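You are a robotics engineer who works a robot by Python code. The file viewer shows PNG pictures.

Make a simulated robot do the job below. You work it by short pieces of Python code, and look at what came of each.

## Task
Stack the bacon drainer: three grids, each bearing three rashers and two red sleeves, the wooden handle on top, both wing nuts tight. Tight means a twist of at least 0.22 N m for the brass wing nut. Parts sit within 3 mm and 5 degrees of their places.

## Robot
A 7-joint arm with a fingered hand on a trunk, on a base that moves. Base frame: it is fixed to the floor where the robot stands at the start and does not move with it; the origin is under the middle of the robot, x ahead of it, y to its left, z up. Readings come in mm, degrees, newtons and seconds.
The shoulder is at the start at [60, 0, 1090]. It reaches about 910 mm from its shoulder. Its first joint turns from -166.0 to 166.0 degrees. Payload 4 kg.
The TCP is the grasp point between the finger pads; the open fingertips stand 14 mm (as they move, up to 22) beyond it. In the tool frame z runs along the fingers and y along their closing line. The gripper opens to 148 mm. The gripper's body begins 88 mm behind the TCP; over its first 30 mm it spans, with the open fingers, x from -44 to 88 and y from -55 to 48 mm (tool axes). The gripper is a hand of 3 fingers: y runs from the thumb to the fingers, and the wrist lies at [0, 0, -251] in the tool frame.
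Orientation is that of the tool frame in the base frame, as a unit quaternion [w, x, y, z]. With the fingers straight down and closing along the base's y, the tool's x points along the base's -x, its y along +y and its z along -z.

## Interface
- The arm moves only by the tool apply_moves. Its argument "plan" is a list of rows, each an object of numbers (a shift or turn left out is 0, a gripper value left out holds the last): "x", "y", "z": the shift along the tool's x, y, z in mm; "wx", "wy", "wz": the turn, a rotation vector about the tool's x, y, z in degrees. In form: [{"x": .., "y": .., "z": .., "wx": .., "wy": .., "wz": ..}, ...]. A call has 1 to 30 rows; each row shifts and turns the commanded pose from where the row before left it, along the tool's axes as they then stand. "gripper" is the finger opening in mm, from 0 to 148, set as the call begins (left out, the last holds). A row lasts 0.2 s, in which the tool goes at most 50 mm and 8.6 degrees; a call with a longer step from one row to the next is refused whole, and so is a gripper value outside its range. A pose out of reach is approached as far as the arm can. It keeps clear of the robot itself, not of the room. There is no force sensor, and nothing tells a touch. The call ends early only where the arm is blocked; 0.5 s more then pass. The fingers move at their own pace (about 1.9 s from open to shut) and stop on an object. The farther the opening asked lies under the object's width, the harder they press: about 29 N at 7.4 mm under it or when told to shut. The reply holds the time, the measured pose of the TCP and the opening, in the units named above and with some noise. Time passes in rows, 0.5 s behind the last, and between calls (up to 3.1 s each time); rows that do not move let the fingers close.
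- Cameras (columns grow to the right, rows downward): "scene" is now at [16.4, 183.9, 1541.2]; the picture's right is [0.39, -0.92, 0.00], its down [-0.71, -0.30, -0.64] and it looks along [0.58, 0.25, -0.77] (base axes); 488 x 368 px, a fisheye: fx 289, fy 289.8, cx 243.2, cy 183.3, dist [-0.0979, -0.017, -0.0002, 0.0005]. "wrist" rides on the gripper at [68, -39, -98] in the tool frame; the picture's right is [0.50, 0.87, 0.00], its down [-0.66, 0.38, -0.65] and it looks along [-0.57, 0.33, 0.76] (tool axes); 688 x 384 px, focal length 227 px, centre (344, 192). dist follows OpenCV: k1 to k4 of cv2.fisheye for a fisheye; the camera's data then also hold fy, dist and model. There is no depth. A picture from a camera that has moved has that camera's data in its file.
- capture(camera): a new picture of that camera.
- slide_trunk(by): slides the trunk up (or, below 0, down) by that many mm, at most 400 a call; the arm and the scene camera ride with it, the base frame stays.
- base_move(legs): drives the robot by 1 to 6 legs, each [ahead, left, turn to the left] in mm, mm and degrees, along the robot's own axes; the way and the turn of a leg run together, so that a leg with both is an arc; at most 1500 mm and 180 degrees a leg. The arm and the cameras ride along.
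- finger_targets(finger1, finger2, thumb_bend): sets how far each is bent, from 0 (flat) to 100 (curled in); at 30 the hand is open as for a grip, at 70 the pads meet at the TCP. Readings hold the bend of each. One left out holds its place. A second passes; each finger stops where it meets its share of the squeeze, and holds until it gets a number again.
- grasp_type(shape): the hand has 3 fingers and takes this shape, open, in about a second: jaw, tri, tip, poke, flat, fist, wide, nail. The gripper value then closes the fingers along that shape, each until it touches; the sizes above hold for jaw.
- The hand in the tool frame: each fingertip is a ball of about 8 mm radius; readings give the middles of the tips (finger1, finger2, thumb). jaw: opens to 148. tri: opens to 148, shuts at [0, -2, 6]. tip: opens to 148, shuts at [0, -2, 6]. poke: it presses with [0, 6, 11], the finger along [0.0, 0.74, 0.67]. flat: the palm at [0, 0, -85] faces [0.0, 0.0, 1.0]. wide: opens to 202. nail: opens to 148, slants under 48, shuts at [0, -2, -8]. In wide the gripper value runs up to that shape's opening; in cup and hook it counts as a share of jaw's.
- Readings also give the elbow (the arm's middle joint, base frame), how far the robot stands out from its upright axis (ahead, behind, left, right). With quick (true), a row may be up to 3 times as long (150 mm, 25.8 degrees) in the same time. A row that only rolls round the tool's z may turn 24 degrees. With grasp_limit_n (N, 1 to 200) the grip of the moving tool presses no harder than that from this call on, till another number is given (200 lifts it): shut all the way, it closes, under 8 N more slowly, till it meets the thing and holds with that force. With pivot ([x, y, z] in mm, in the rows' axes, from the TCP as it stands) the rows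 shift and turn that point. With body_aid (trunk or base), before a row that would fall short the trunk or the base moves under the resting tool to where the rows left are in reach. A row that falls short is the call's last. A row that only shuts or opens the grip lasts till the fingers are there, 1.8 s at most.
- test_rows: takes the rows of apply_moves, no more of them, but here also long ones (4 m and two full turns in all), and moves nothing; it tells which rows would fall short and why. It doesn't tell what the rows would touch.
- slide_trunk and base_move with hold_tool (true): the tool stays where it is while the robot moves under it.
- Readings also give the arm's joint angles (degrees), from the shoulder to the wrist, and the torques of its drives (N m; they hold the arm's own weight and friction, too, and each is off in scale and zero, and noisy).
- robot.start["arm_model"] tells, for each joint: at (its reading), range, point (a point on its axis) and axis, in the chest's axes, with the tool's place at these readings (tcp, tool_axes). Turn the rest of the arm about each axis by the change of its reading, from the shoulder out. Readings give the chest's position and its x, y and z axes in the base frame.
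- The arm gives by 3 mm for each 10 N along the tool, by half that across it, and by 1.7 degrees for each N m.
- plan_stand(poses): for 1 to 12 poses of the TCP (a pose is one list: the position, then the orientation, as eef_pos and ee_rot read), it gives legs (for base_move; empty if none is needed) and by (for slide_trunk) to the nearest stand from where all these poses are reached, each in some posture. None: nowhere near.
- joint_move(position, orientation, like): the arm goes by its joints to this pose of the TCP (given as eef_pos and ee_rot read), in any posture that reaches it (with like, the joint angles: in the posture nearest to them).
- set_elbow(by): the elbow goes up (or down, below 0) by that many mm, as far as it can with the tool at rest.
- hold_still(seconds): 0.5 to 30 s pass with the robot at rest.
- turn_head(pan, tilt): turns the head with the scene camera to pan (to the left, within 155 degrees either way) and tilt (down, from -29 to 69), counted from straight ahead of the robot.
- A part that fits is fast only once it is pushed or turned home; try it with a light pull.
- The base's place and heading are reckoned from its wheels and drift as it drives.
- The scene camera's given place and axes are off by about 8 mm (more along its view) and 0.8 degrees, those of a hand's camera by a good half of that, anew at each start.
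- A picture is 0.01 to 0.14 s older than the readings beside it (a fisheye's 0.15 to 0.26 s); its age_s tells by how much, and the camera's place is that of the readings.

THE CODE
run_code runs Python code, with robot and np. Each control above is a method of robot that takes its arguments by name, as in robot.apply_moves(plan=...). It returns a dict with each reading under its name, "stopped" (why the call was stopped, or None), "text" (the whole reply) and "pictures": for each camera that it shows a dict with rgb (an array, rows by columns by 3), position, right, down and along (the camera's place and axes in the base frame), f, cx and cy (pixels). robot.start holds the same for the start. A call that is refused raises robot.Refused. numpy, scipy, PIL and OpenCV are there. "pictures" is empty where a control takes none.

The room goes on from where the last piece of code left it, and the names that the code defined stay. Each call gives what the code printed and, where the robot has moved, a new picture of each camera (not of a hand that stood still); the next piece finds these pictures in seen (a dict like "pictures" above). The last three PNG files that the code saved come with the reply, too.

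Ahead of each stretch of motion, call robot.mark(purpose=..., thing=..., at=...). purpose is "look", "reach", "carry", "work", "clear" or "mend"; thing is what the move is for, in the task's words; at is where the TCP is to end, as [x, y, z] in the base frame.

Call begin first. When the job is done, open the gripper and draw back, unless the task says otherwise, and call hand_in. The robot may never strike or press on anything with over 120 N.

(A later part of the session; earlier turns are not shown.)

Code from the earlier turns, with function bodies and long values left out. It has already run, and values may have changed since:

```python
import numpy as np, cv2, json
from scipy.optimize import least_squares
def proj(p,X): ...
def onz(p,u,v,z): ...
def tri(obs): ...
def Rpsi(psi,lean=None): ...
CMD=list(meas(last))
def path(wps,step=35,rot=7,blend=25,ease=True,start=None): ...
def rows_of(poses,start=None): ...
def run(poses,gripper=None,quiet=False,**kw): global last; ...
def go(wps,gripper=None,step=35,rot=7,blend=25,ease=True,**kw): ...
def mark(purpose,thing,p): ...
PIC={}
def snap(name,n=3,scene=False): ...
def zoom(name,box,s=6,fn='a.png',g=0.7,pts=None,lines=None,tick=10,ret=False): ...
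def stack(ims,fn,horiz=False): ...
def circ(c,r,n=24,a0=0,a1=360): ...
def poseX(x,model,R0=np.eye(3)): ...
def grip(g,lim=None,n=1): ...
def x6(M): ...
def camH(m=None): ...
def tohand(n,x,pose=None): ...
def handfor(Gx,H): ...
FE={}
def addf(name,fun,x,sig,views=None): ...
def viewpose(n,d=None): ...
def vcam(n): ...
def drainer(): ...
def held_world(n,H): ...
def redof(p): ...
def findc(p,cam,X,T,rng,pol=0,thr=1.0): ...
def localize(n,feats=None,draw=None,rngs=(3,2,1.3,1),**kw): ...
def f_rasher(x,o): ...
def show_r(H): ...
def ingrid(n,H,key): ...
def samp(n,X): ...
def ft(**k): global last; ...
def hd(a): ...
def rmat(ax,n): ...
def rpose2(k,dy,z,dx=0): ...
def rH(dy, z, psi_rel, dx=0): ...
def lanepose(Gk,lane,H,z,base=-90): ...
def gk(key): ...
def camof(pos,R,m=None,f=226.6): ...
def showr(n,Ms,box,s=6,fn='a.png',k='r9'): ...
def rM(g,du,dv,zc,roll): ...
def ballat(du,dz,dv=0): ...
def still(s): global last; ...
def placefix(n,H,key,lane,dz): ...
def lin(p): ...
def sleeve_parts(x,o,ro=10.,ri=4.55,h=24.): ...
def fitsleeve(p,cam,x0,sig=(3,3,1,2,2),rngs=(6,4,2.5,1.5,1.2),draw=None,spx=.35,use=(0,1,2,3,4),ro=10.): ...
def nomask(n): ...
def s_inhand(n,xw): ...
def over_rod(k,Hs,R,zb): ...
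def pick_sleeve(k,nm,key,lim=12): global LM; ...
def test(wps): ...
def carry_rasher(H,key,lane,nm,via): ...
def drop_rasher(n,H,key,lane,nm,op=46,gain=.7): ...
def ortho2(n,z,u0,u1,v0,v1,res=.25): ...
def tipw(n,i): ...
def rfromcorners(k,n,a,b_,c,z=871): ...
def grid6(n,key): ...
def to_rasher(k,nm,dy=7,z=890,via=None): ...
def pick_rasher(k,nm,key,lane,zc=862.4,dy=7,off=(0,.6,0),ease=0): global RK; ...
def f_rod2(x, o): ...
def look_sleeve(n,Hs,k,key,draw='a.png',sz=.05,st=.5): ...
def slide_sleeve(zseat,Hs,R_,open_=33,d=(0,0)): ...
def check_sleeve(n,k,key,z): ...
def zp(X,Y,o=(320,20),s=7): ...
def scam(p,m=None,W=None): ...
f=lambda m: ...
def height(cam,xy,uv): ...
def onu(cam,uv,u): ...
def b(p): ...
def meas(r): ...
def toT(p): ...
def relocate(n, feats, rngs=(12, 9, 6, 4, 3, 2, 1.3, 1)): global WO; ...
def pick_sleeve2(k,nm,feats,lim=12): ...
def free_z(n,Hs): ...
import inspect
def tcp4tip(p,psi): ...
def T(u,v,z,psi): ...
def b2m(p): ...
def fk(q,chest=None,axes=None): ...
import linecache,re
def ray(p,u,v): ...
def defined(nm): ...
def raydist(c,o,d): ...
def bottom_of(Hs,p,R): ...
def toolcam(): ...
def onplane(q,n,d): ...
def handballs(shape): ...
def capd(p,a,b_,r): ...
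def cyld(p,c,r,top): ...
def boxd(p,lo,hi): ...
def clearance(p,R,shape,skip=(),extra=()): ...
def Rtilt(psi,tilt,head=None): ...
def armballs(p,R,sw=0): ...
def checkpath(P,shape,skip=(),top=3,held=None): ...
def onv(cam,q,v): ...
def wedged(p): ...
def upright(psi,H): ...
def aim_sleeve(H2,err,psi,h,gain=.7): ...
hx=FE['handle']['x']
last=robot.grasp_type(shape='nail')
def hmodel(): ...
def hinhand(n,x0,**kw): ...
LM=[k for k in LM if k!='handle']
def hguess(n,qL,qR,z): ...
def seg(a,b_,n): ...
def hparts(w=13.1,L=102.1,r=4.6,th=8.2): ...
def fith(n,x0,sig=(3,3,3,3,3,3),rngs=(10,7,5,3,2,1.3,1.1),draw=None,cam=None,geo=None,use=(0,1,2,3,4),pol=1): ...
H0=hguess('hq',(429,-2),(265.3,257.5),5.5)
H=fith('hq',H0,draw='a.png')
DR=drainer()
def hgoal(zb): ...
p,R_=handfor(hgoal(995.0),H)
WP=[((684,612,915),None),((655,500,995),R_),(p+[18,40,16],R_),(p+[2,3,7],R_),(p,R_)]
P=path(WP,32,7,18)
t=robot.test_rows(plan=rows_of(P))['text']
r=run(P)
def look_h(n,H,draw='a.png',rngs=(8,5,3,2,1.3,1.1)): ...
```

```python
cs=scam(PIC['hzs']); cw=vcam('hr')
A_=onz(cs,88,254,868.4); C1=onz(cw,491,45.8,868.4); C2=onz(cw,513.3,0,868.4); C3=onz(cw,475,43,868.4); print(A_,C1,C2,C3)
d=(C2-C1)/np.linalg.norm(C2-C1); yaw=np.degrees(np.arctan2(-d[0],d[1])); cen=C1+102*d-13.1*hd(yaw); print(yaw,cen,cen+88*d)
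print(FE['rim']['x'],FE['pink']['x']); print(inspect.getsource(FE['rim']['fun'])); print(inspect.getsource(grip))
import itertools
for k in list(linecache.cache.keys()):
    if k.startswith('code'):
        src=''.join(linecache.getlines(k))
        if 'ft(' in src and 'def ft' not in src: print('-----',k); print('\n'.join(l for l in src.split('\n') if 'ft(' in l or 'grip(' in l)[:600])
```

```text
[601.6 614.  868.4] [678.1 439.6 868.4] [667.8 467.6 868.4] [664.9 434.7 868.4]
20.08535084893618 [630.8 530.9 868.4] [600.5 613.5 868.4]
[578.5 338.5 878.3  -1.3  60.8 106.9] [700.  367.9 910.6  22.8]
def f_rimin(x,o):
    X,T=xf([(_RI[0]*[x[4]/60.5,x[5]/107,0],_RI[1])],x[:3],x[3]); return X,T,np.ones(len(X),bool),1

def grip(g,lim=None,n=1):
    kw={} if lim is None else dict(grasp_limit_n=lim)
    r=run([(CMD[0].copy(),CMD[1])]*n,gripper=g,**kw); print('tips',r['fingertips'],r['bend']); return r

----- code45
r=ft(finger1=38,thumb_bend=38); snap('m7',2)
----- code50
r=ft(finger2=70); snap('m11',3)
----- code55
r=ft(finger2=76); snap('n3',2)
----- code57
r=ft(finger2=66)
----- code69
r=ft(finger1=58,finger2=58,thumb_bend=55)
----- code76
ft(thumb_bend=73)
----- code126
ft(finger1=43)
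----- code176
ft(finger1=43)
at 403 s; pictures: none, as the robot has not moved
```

```python
hx=np.r_[cen[:2],868.4,yaw,hx[4:]]; psH=yaw
ph=np.r_[hx[:2]+5.3*hd(psH)[:2]+7*hd(psH+90)[:2],860]
mark('mend','wooden handle',ph)
WP=[((612,400,1012),Rpsi(5)),((634,505,985),Rpsi(psH-3)),(ph+[0,-2,55],Rpsi(psH)),(ph+[0,0,24],Rpsi(psH))]
r=go(WP,step=40,rot=7,blend=18,gripper=46); print(r['fingertips'])
snap('h2a',5); localize('h2a',feats=LM+['pink','G3'])
xw=fith('h2a',np.r_[hx[:3],0,0,hx[3]],cam=vcam('h2a'),sig=(3,3,.3,.2,.2,3),draw='a.png'); print(tohand('h2a',xw,viewpose('h2a')))
```

```text
t 405.6 stop None pos [634.2 538.1 885.2] err [ 0.9 -1.2  1.2] psi 19.7 rerr [-0.15, 0.33, -0.36] gap 47.5 q [-47.0, 47.2, 11.2, 78.7, -9.9, 55.4, 40.4]
[[27.2, 15.1, -8.5], [-27.2, 15.8, -8.4], [0.3, -30.9, -8.0]]
h2a [0.37, 0.03, -0.22, 0.04, 0.0, 0.03] sd [0.24, 0.45, 0.36] vs cmd [ 0.8 -1.6  0.8] [-0.11, 0.2, -0.24] n 15
handle [632.06, 531.42, 867.97, -0.08, -0.02, 19.81] 0:69/-0.14/0.14 1:41/-0.14/0.14 2:14/-0.02/0.12 3:20/-0.12/0.21 4:24/0.09/0.10
[ -4.   -5.2 -16.9  -0.   -0.2  -0. ]
at 406 s; pictures: scene, wrist, a.png
```

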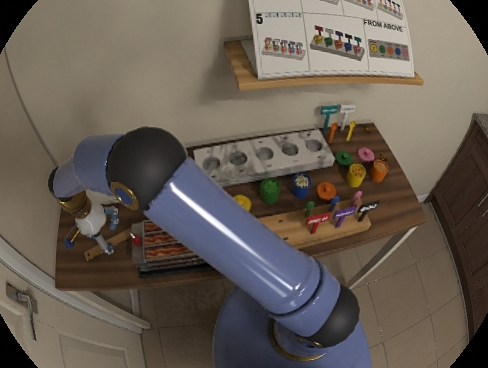

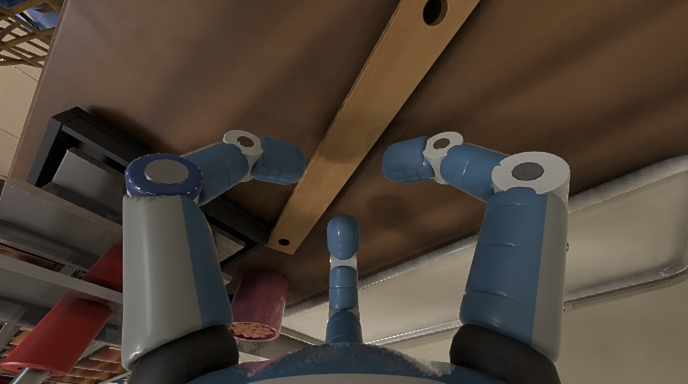

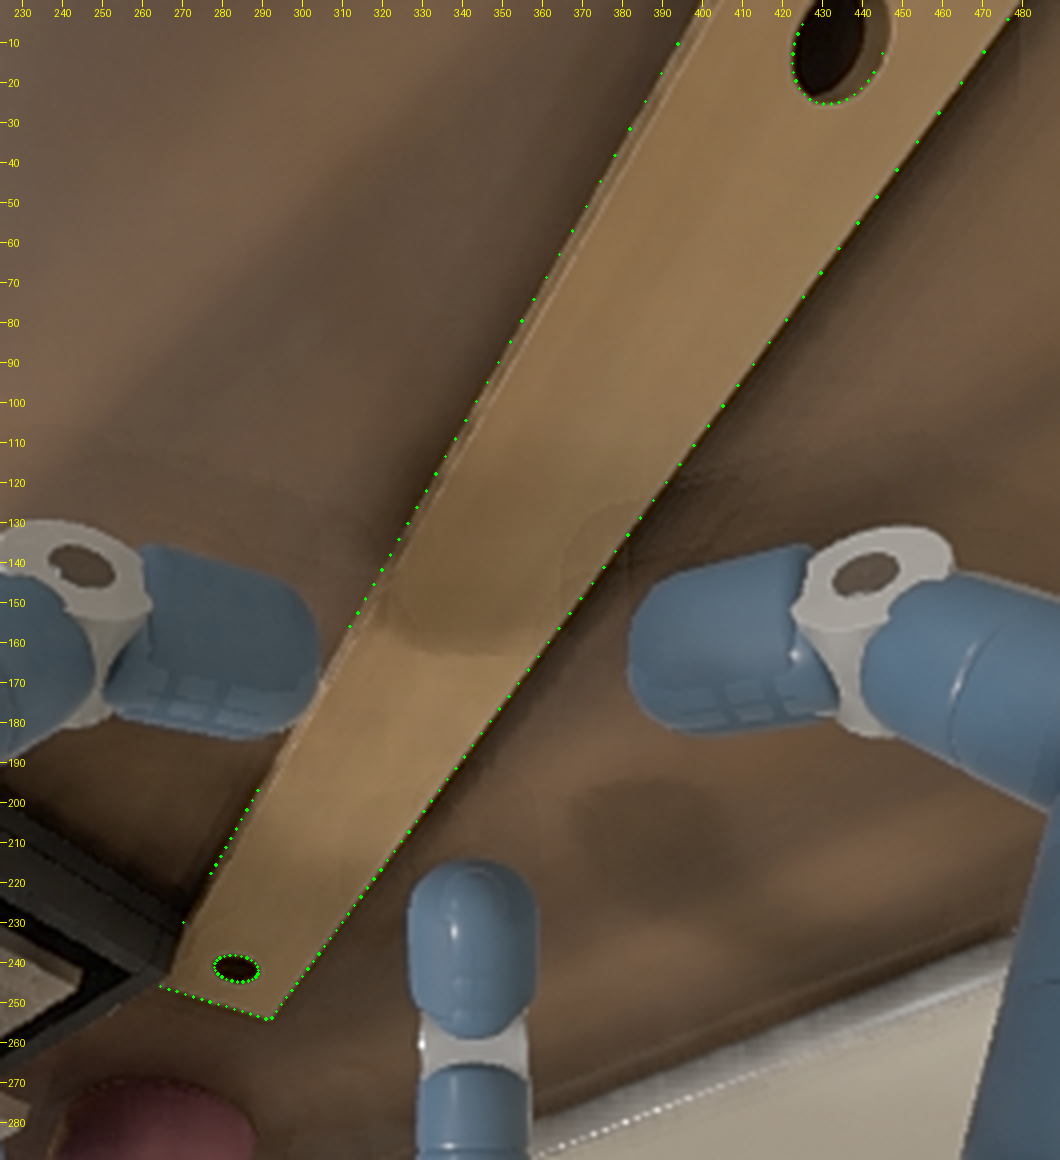

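```python
c=CMD[0].copy(); R_=Rpsi(psH+.1,lean=[.1,-.2,0]); p=c+1.9*hd(psH)+1.3*hd(psH+90)+[0,0,-25.6]; print(p)
r=run([(p+[0,0,15],R_),(p+[0,0,6],R_),(p+[0,0,2],R_),(p,R_)]); print(r['fingertips'],r['joint torques'])
r=run([(p+[0,0,dz],R_) for dz in (0,0,-.7,-1.5,-2.3,-2.8,-2.8,-2.8,-2.8)],gripper=0,grasp_limit_n=3.5); print(r['fingertips'],r['joint torques'])
snap('h2p',4); H=fith('h2p',[-9,-6.5,8.2,0,0,0],rngs=(14,10,7,5,3,2,1.3,1.1),draw='a.png')
```

```text
[634.7 541.2 858.4]
t 406.9 stop None pos [634.9 539.8 860.5] err [ 0.2 -1.3  2.1] psi 20.1 rerr [0.21, -0.29, -0.05] gap 47.5 q [-47.4, 49.5, 10.7, 79.0, -10.6, 52.0, 40.4]
[[27.2, 15.1, -8.5], [-27.2, 15.8, -8.4], [0.3, -30.9, -8.0]] [0.41, -17.86, 1.29, -5.47, 0.06, -0.01, 0.02]
t 409.2 stop None pos [634.3 541.6 858.8] err [-0.4  0.5  3.2] psi 20.1 rerr [0.22, -0.13, -0.05] gap 29.8 q [-47.4, 49.8, 10.7, 78.7, -10.5, 52.1, 40.4]
[[15.4, 10.3, -8.1], [-17.4, 11.9, -9.5], [-0.2, -26.7, -8.9]] [0.57, -15.14, 0.82, -4.96, -0.07, -0.15, 0.03]
handle [-7.81, -8.01, 8.54, -0.48, 0.31, 0.14] 0:51/-0.12/0.13 1:40/-0.03/0.12 2:7/-0.01/0.11 3:17/-0.15/0.27 4:24/0.10/0.11
at 409 s; pictures: scene, wrist, a.png
```

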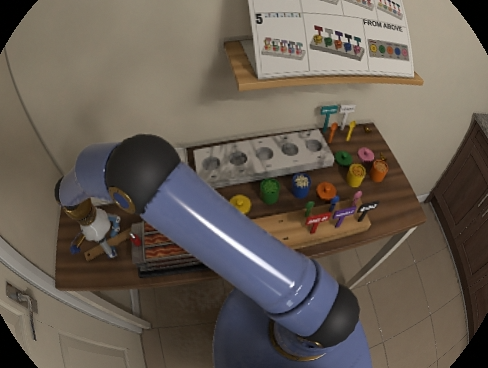

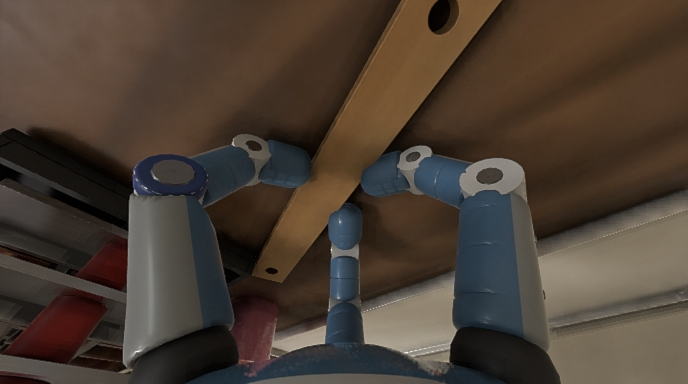

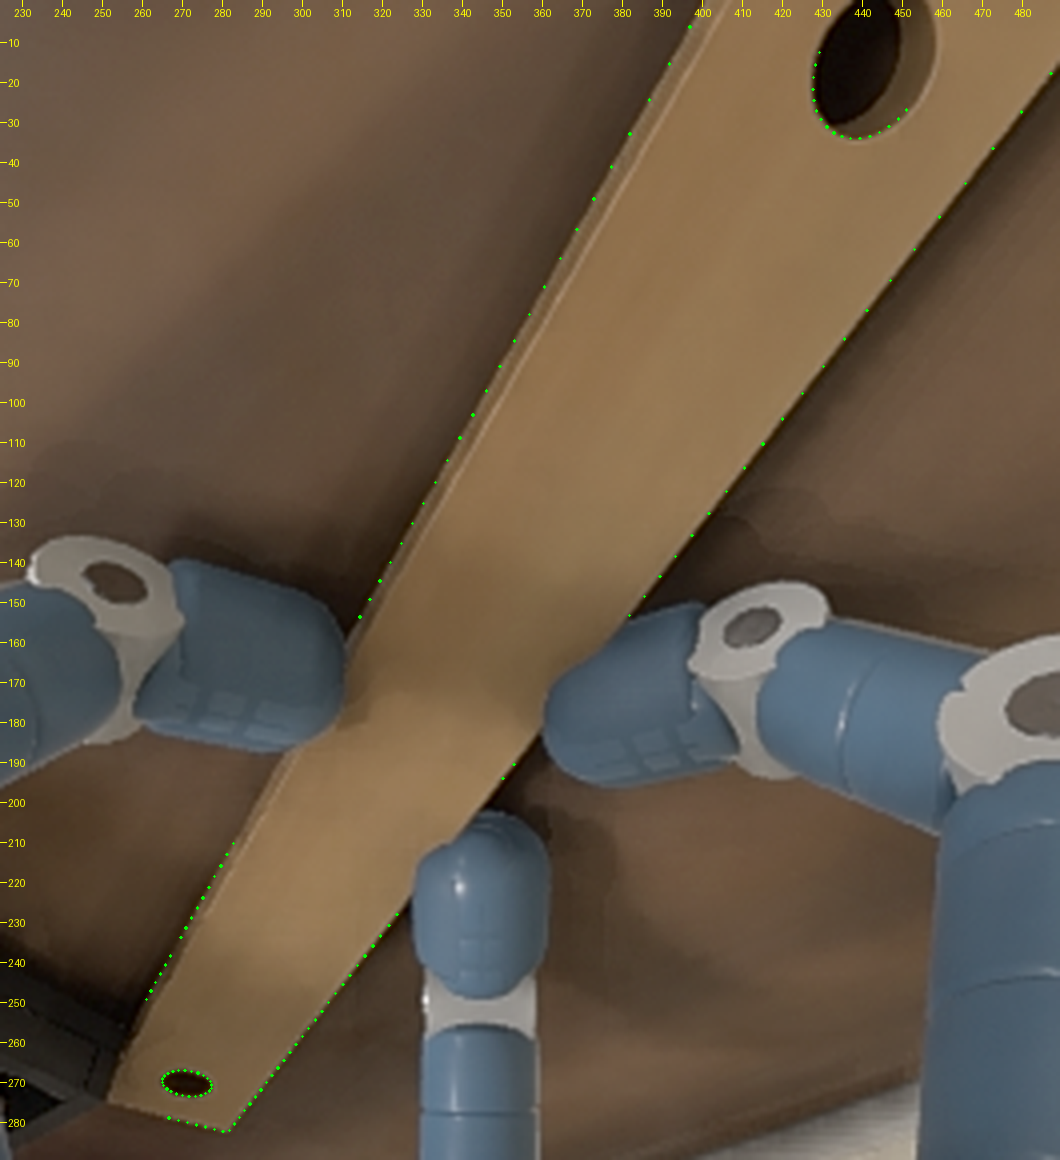

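```python
c=CMD[0].copy()
r=run([(c+[0,0,dz]+hd(psH)*du,R_) for dz,du in ((3,0),(8,1),(16,2),(24,3))]); print(r['fingertips'],r['joint torques'])
snap('h2q',3); H=fith('h2q',H,rngs=(7,5,3,2,1.3,1.1),draw='a.png')
```

```text
t 410.4 stop None pos [638.7 541.8 882.8] err [ 1.2 -0.4  3.2] psi 20.1 rerr [0.13, -0.21, -0.05] gap 28.7 q [-47.1, 47.9, 10.9, 77.8, -10.2, 54.8, 39.9]
[[14.5, 10.3, -8.0], [-17.7, 11.1, -8.0], [0.2, -28.6, -8.0]] [-0.21, -18.07, 1.43, -6.31, 0.08, 0.06, 0.06]
handle [-8.13, -7.94, 7.76, 0.77, -0.1, 0.61] 0:50/-0.03/0.03 1:45/-0.03/0.10 2:8/-0.06/0.11 3:15/-0.11/0.24 4:24/0.09/0.10
at 410 s; pictures: scene, wrist, a.png
```

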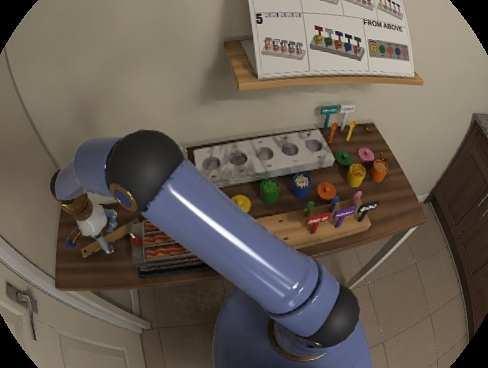

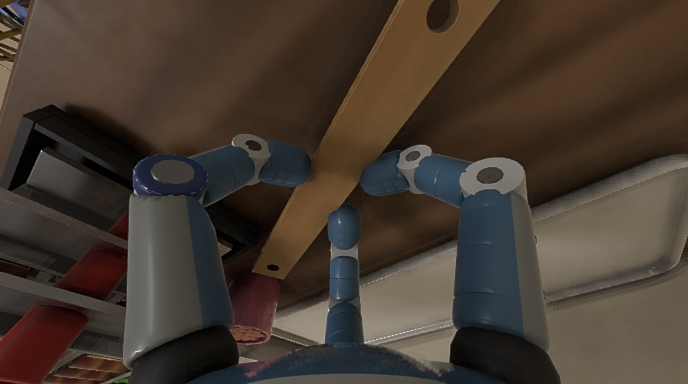

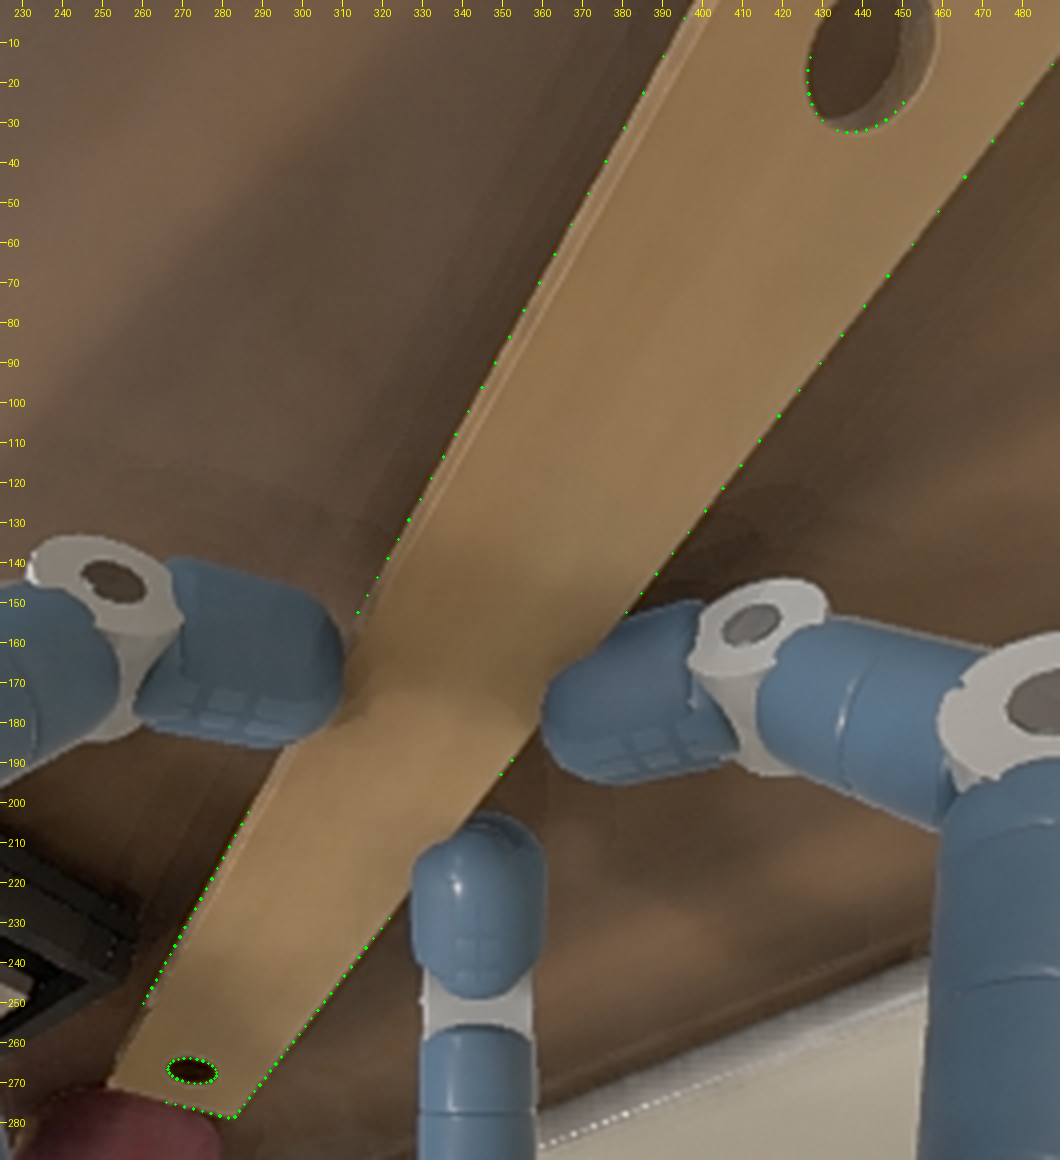

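```python
p,R_=handfor(hgoal(994.5),H); p=p-[1.2,-.8,1.3]; print(p); c=CMD[0].copy()
mark('carry','wooden handle',p-[0,0,30])
WP=[(c+[4,0,72],None),((630,490,1003),Rpsi(12)),(p+[10,45,12],R_),(p+[1,4,6],R_),(p,R_)]
P=path(WP,34,7,16); print(len(P))
r=run(P); print(r['fingertips'])
H2,err=look_h('h2r',H,rngs=(6,4,3,2,1.3,1.1))
```

```text
[586.1 346.8 993.5]
10
t 412.8 stop None pos [587.8 345.7 997.7] err [ 1.7 -1.   4.2] psi -2.0 rerr [0.08, 0.12, -0.08] gap 28.7 q [-36.8, 11.3, 6.5, 115.6, -2.0, 53.9, 46.1]
[[14.5, 10.3, -8.0], [-17.7, 11.1, -8.0], [0.2, -28.6, -8.0]]
handle [-7.99, -8.06, 7.33, 1.03, 0.0, 0.68] 0:48/-0.14/0.14 1:43/-0.03/0.14 2:7/-0.16/0.16 3:16/-0.03/0.25 4:24/0.10/0.10
h2r [0.23, -0.48, 0.15, -0.04, 0.01, 0.0] sd [0.09, 0.23, 0.18] vs cmd [ 1.5 -0.8  2.9] [0.0, 0.08, -0.03] n 416
rodL hole bottom - rod top [0.36, -0.1, 7.09]
rodR hole bottom - rod top [0.5, -0.05, 6.01]
world [579.43, 338.28, 1003.91, 0.26, 0.17, -1.26]
at 413 s; pictures: scene, wrist, a.png
```

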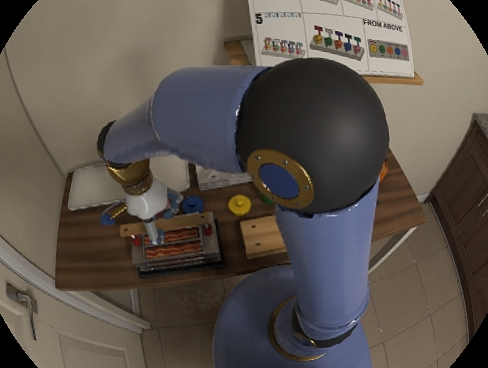

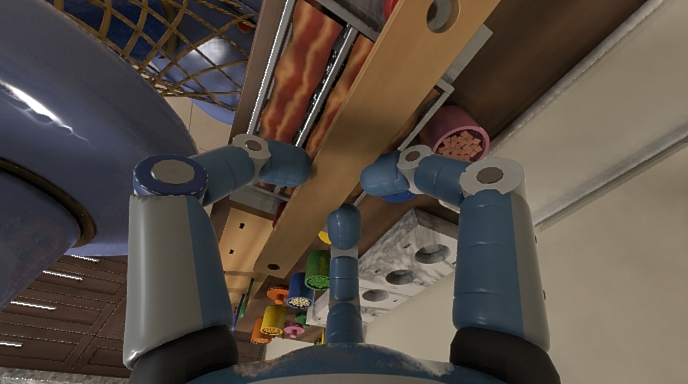

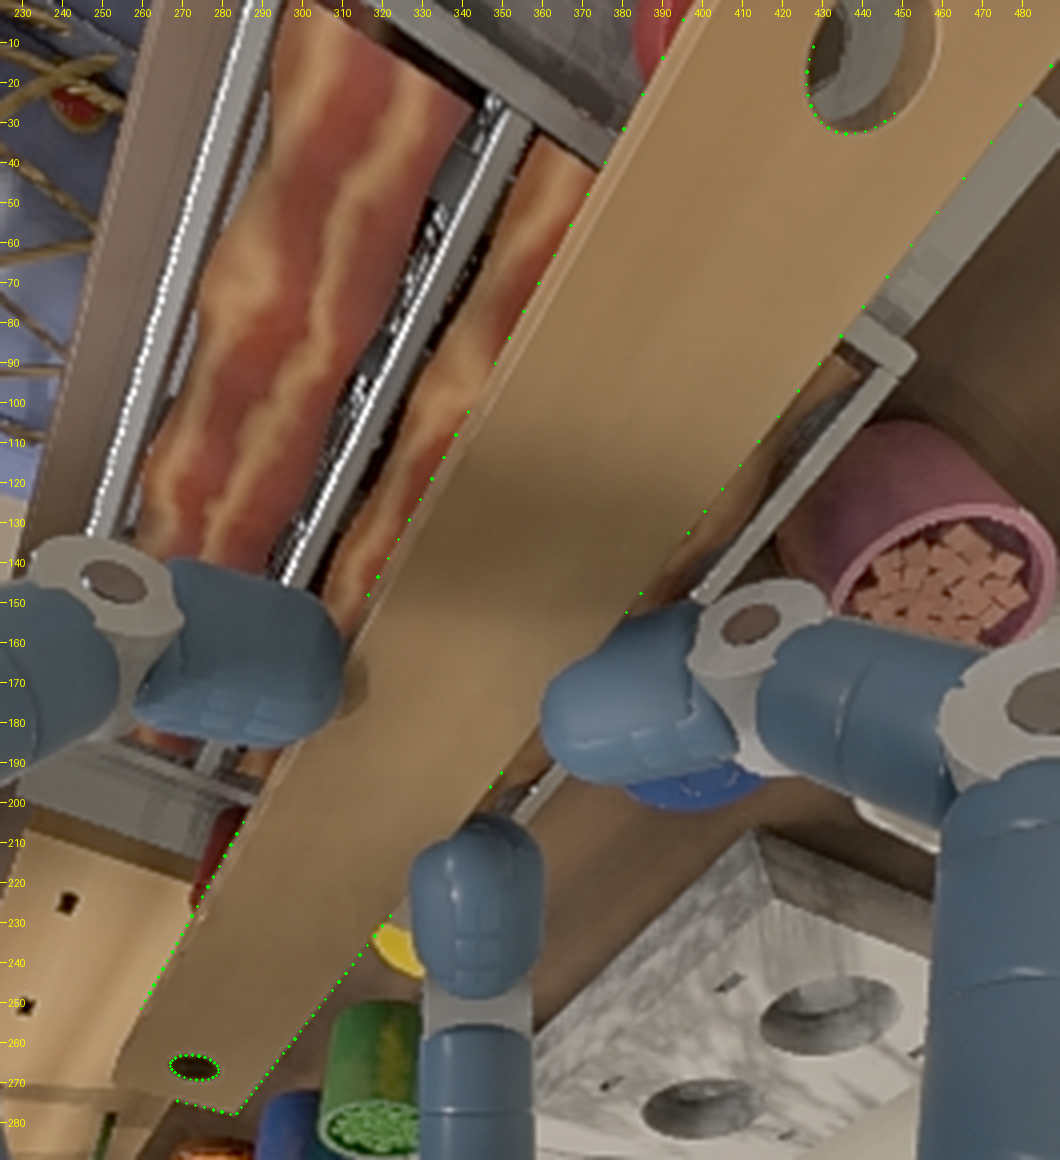

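```python
c=CMD[0].copy(); p=c+[-.3,0,-5.3]
r=run([(c+[-.3,0,-3],R_),(p,R_)])
H2,err=look_h('h2s',H2,rngs=(3,2,1.3,1.1))
```

```text
t 413.7 stop None pos [586.2 347.2 992.8] err [0.3 0.4 4.6] psi -1.9 rerr [-0.08, 0.16, 0.01] gap 28.7 q [-36.9, 11.9, 6.5, 115.9, -2.2, 53.2, 46.4]
handle [-7.96, -8.02, 7.4, 1.07, 0.24, 0.7] 0:49/-0.16/0.16 1:40/-0.03/0.14 2:7/-0.01/0.10 3:16/-0.02/0.11 4:24/0.10/0.11
h2s [0.88, -0.65, -0.28, -0.03, 0.04, 0.02] sd [0.08, 0.15, 0.17] vs cmd [ 1.  -0.7  2.9] [-0.08, 0.11, 0.0] n 421
rodL hole bottom - rod top [-0.51, 0.0, 1.73]
rodR hole bottom - rod top [-0.23, 0.05, 0.79]
world [578.67, 338.38, 998.62, 0.22, 0.44, -1.22]
at 414 s; pictures: scene, wrist, a.png
```

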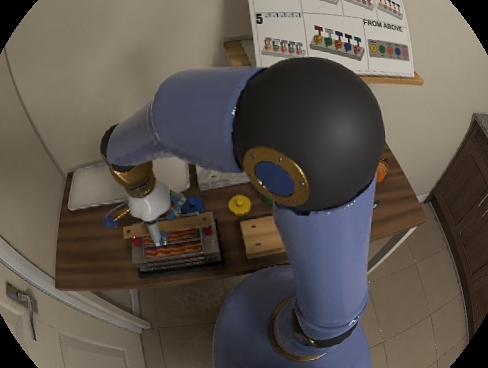

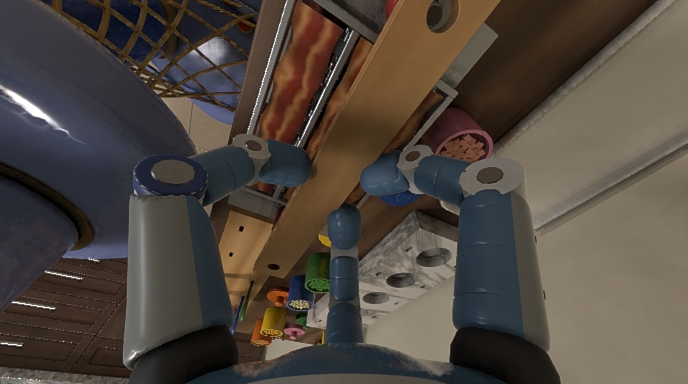

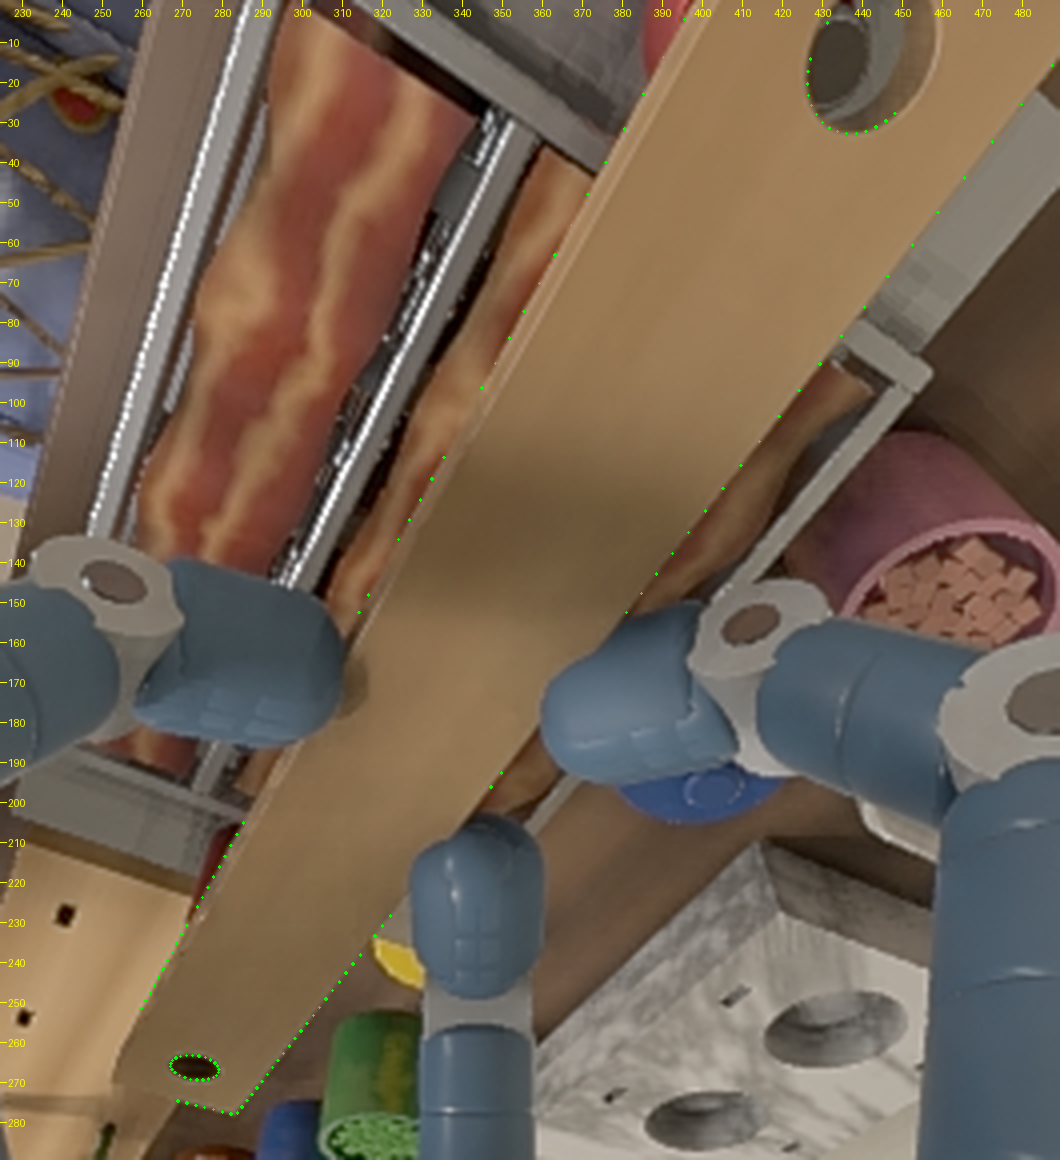

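```python
c=CMD[0].copy()
r=run([(c+[.25,0,dz],R_) for dz in (-1.5,-3.2,-5.2,-7.5)]); print(r['joint torques'])
H3,err=look_h('h2t',H2,rngs=(5,3,2,1.3,1.1))
```

```text
t 415.0 stop None pos [586.7 346.6 983.4] err [ 0.6 -0.1  2.7] psi -1.9 rerr [-0.18, 0.1, 0.01] gap 28.3 q [-37.0, 12.5, 6.5, 116.5, -2.4, 51.9, 46.6]
[0.17, -9.26, 0.43, -5.66, 0.11, -0.18, 0.02]
handle [-7.91, -8.01, 7.28, 0.73, -0.05, 0.6] 0:48/-0.13/0.15 1:38/-0.04/0.15 2:6/-0.15/0.15 3:16/-0.10/0.19 4:24/-0.02/0.10
h2t [0.32, -0.39, 0.87, -0.03, -0.01, 0.03] sd [0.08, 0.12, 0.17] vs cmd [ 0.6 -0.6  2.7] [-0.13, 0.1, 0.01] n 382
rodL hole bottom - rod top [-0.41, 0.11, -6.6]
rodR hole bottom - rod top [-0.42, 0.17, -6.35]
world [578.57, 338.55, 990.89, -0.17, 0.14, -1.31]
at 415 s; pictures: scene, wrist, a.png
```

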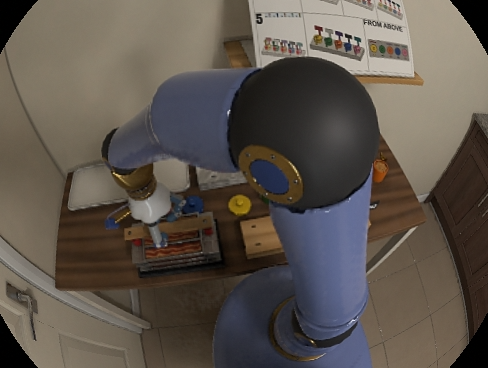

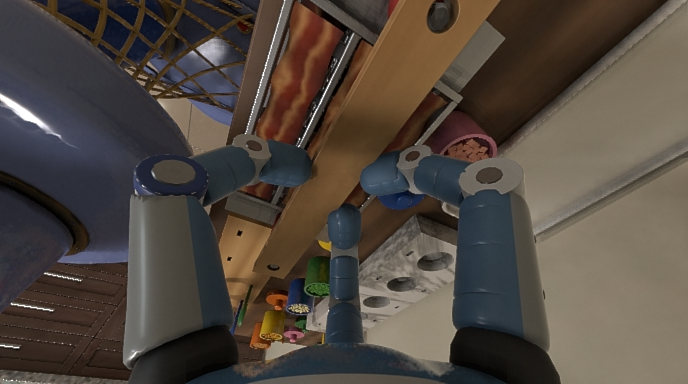

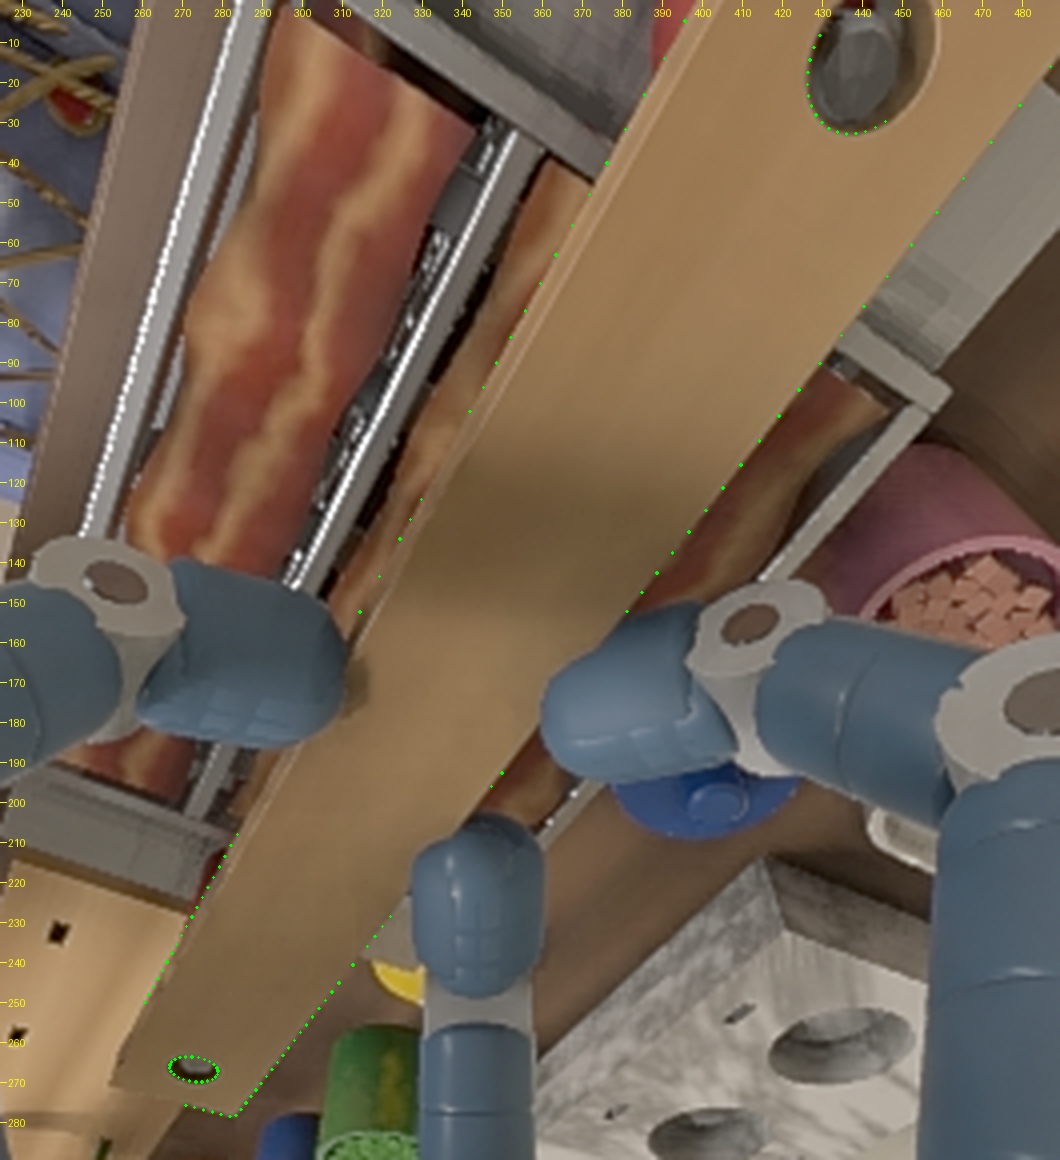

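```python
c=CMD[0].copy()
r=run([(c+[.2,0,dz],R_) for dz in (-4,-10,-15.5,-19)]); print(r['joint torques'])
mark('clear','wooden handle',c+[0,0,30])
r=grip(46,10)
H3[2]+=.4
H4,err=look_h('h2u',H3,rngs=(5,3,2,1.3,1.1))
```

```text
t 416.3 stop None pos [586.6 347.3 963.2] err [0.3 0.6 1.5] psi -1.9 rerr [-0.08, 0.16, 0.01] gap 28.3 q [-37.1, 14.5, 6.4, 117.9, -2.8, 48.5, 46.9]
[0.18, -9.77, 0.51, -5.48, 0.15, -0.19, 0.01]
t 417.6 stop None pos [586.6 347.4 962.8] err [0.3 0.7 1.1] psi -1.9 rerr [-0.08, 0.16, 0.01] gap 46.8 q [-37.1, 14.6, 6.4, 117.9, -2.8, 48.4, 46.9]
tips [[26.3, 16.6, -7.9], [-25.7, 15.0, -8.7], [0.4, -31.0, -8.1]] [62.0, 62.0, 50.0]
handle [-8.35, -7.79, 7.78, 0.53, -1.07, 0.49] 0:56/-0.04/0.09 1:45/-0.02/0.12 2:4/-0.04/0.16 3:13/-0.43/0.45 4:12/0.07/0.13
h2u [0.58, -0.32, 0.61, -0.02, 0.02, 0.03] sd [0.06, 0.09, 0.13] vs cmd [ 0.5 -0.3  1.9] [-0.09, 0.14, 0.02] n 369
rodL hole bottom - rod top [-0.48, 0.61, -26.19]
rodR hole bottom - rod top [-0.75, 0.68, -25.43]
world [578.24, 339.08, 971.55, -0.35, -0.83, -1.39]
at 418 s; pictures: scene, wrist, a.png
```

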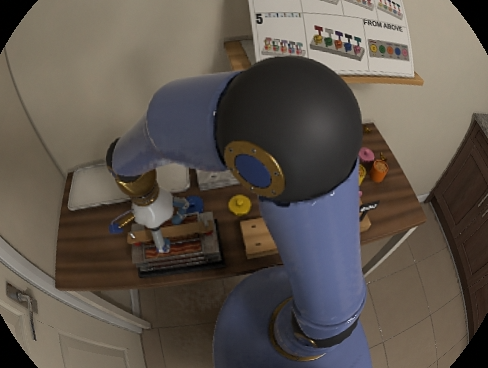

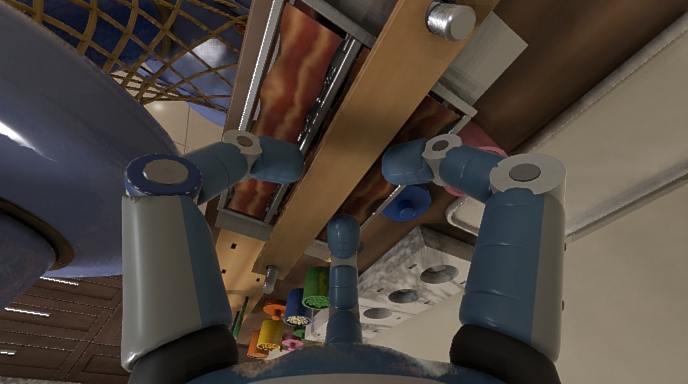

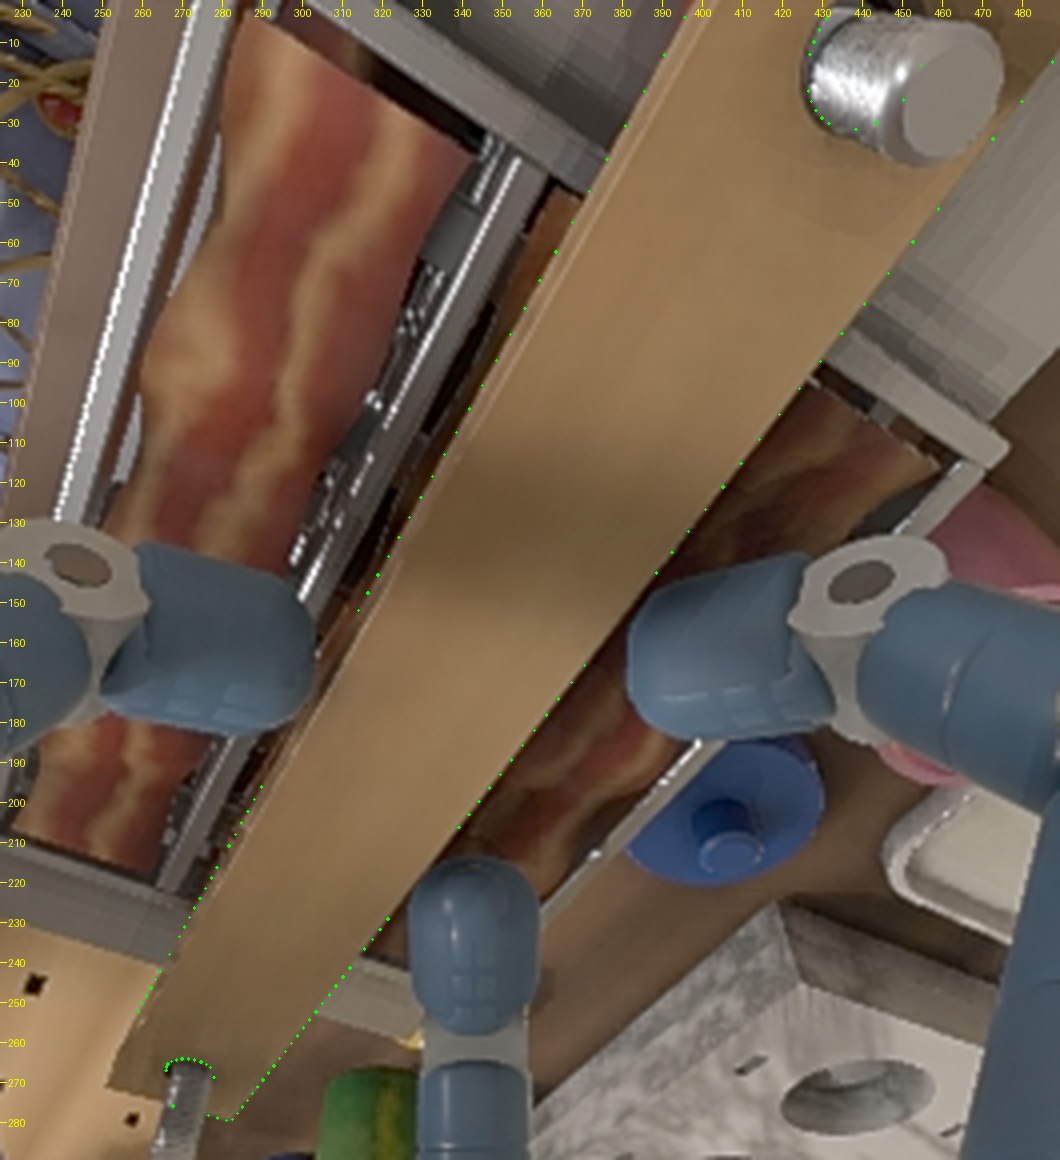

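```python
addf('H',FE['hX']['fun'],[578.5,338.8,972.0,-1.35,13.1,102.1,4.6],[.3,.3,.3,.1,.01,.01,.01])
stack([zoom('s6b',(372,216,432,276),12,ret=True),zoom('s6a',(253,182,313,242),12,ret=True)],'a.png',True)
stack([zoom('s4a',(595,30,688,110),9,ret=True),zoom('s5b',(400,272,460,352),9,ret=True)],'b.png',True)
for n in ('s6b','s6a','s4a','s5b'): print(n,vcam(n)['position'])
```

```text
s6b [ 803.  -233.7  993. ]
s6a [ 728.  -266.8 1038. ]
s4a [ 633.9 -198.6 1026.4]
s5b [ 479.9 -296.5  982.5]
at 418 s; pictures: a.png, b.png
```

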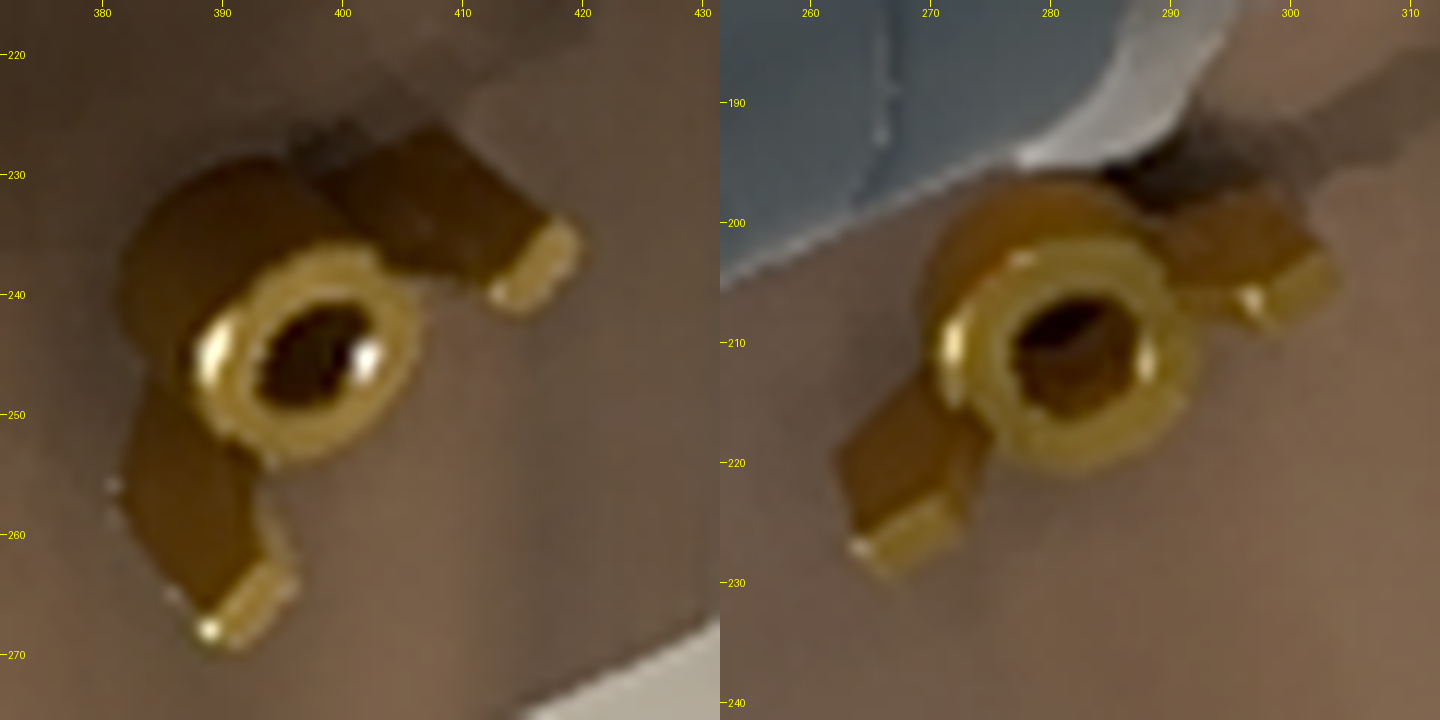

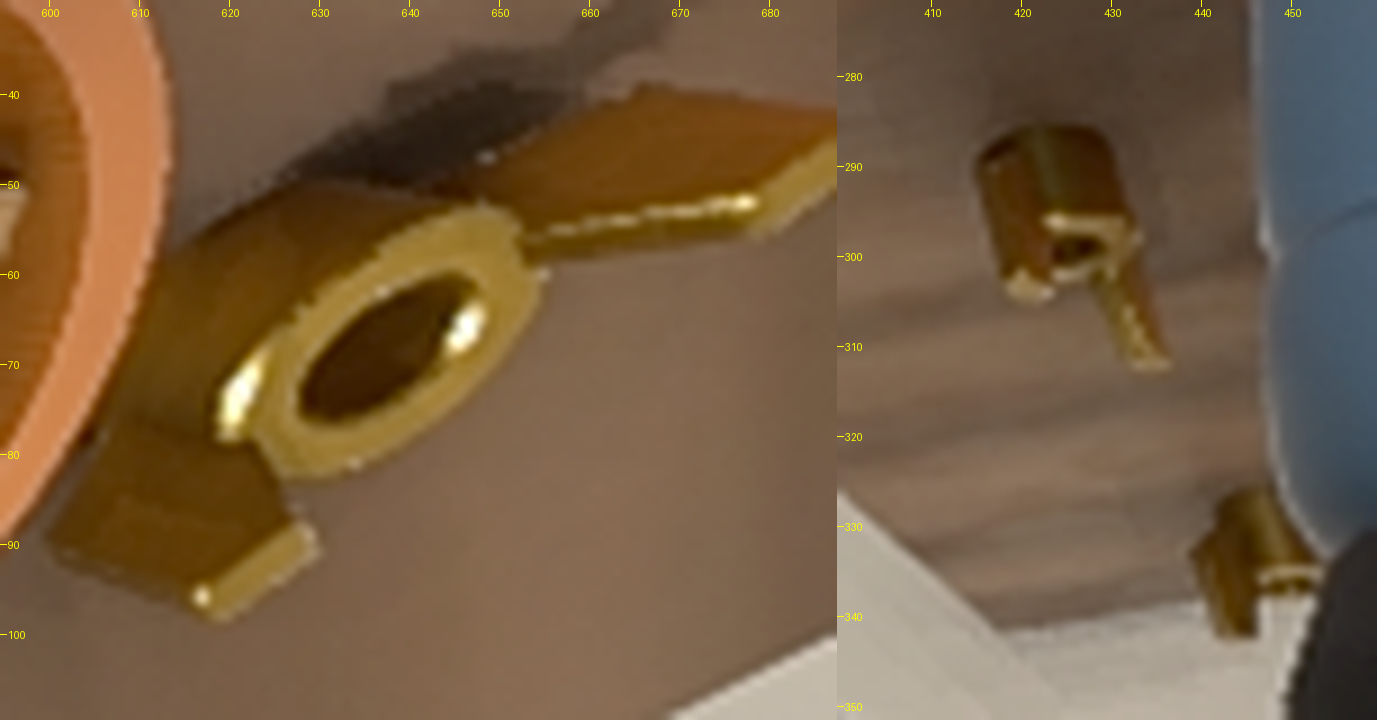

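```python
c4=vcam('s4a'); c6=vcam('s6a'); c6b=vcam('s6b'); c5b=vcam('s5b')
print('hub top',tri([(c6,282,211.2),(c4,637.8,68),(c5b,426.3,299)]))
print('B outer top',tri([(c6,265,228.4),(c4,617.8,97.2)]),'B inner top',tri([(c6,271.9,224.2),(c4,629,89.2)]),'B low outer',tri([(c6,261.8,219.5),(c4,600,89.5)]))
print('A inner top',tri([(c6,297.6,207.8),(c4,678.2,53.8)]),'A low',tri([(c6,297.5,196.3),(c4,666,39)]))
for z in (879,881,883):
    P=np.array([onz(c6,*q,z) for q in [(303.5,203.9),(297.6,207.8),(271.9,224.2),(265,228.4),(263.8,227),(266.2,229.8)]]); print(z,P[:,:2].round(1).tolist(),(P[0]+P[3])/2,np.linalg.norm(P[0]-P[3]),np.linalg.norm(P[1]-P[2]),np.linalg.norm(P[4]-P[5]))
for z in (871,872):
    P=np.array([onz(c6,*q,z) for q in [(271.3,212),(292.3,211),(276.8,211.5),(287.5,211)]]); print(z,np.linalg.norm(P[0]-P[1]),np.linalg.norm(P[2]-P[3]),P.mean(0))
print('n1',onz(c6b,397.6,245,871.7),[onz(c6b,*q,881) for q in [(418.8,235),(389.8,268.5)]])
```

```text
hub top (array([ 737. , -349.1,  873.7]), [0.3, 0.4, 0.2])
B outer top (array([ 720.7, -352.4,  882.9]), [0.5, 0.5]) B inner top (array([ 726.2, -351.4,  882.8]), [0.4, 0.4]) B low outer (array([ 720.6, -350.9,  870.7]), [0.6, 0.6])
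A inner top (array([ 747.8, -346.8,  882.9]), [0.4, 0.4]) A low (array([ 752. , -343.1,  871.6]), [0.5, 0.5])
879 [[753.8, -347.2], [748.5, -348.4], [726.5, -353.1], [720.8, -354.1], [720.4, -352.6], [721.2, -355.6]] [ 737.3 -350.7  879. ] 33.65837596356203 22.510425726505588 3.087958783142706
881 [[753.4, -346.2], [748.2, -347.4], [726.5, -352.0], [720.9, -353.0], [720.5, -351.5], [721.3, -354.5]] [ 737.2 -349.6  881. ] 33.235111839725874 22.227350404255276 3.049126779774402
883 [[753.1, -345.2], [748.0, -346.4], [726.5, -350.9], [721.0, -351.9], [720.6, -350.5], [721.4, -353.4]] [ 737.1 -348.6  883. ] 32.81184771588983 21.94427508200506 3.010294776406098
871 16.454382892509024 8.390197326716619 [ 737.2 -350.3  871. ]
872 16.355878398152846 8.339969241554353 [ 737.1 -349.8  872. ]
n1 [ 872.5 -358.8  871.7] [array([ 885.7, -348.7,  881. ]), array([ 858.6, -368.1,  881. ])]
at 418 s; pictures: none, as the robot has not moved
```

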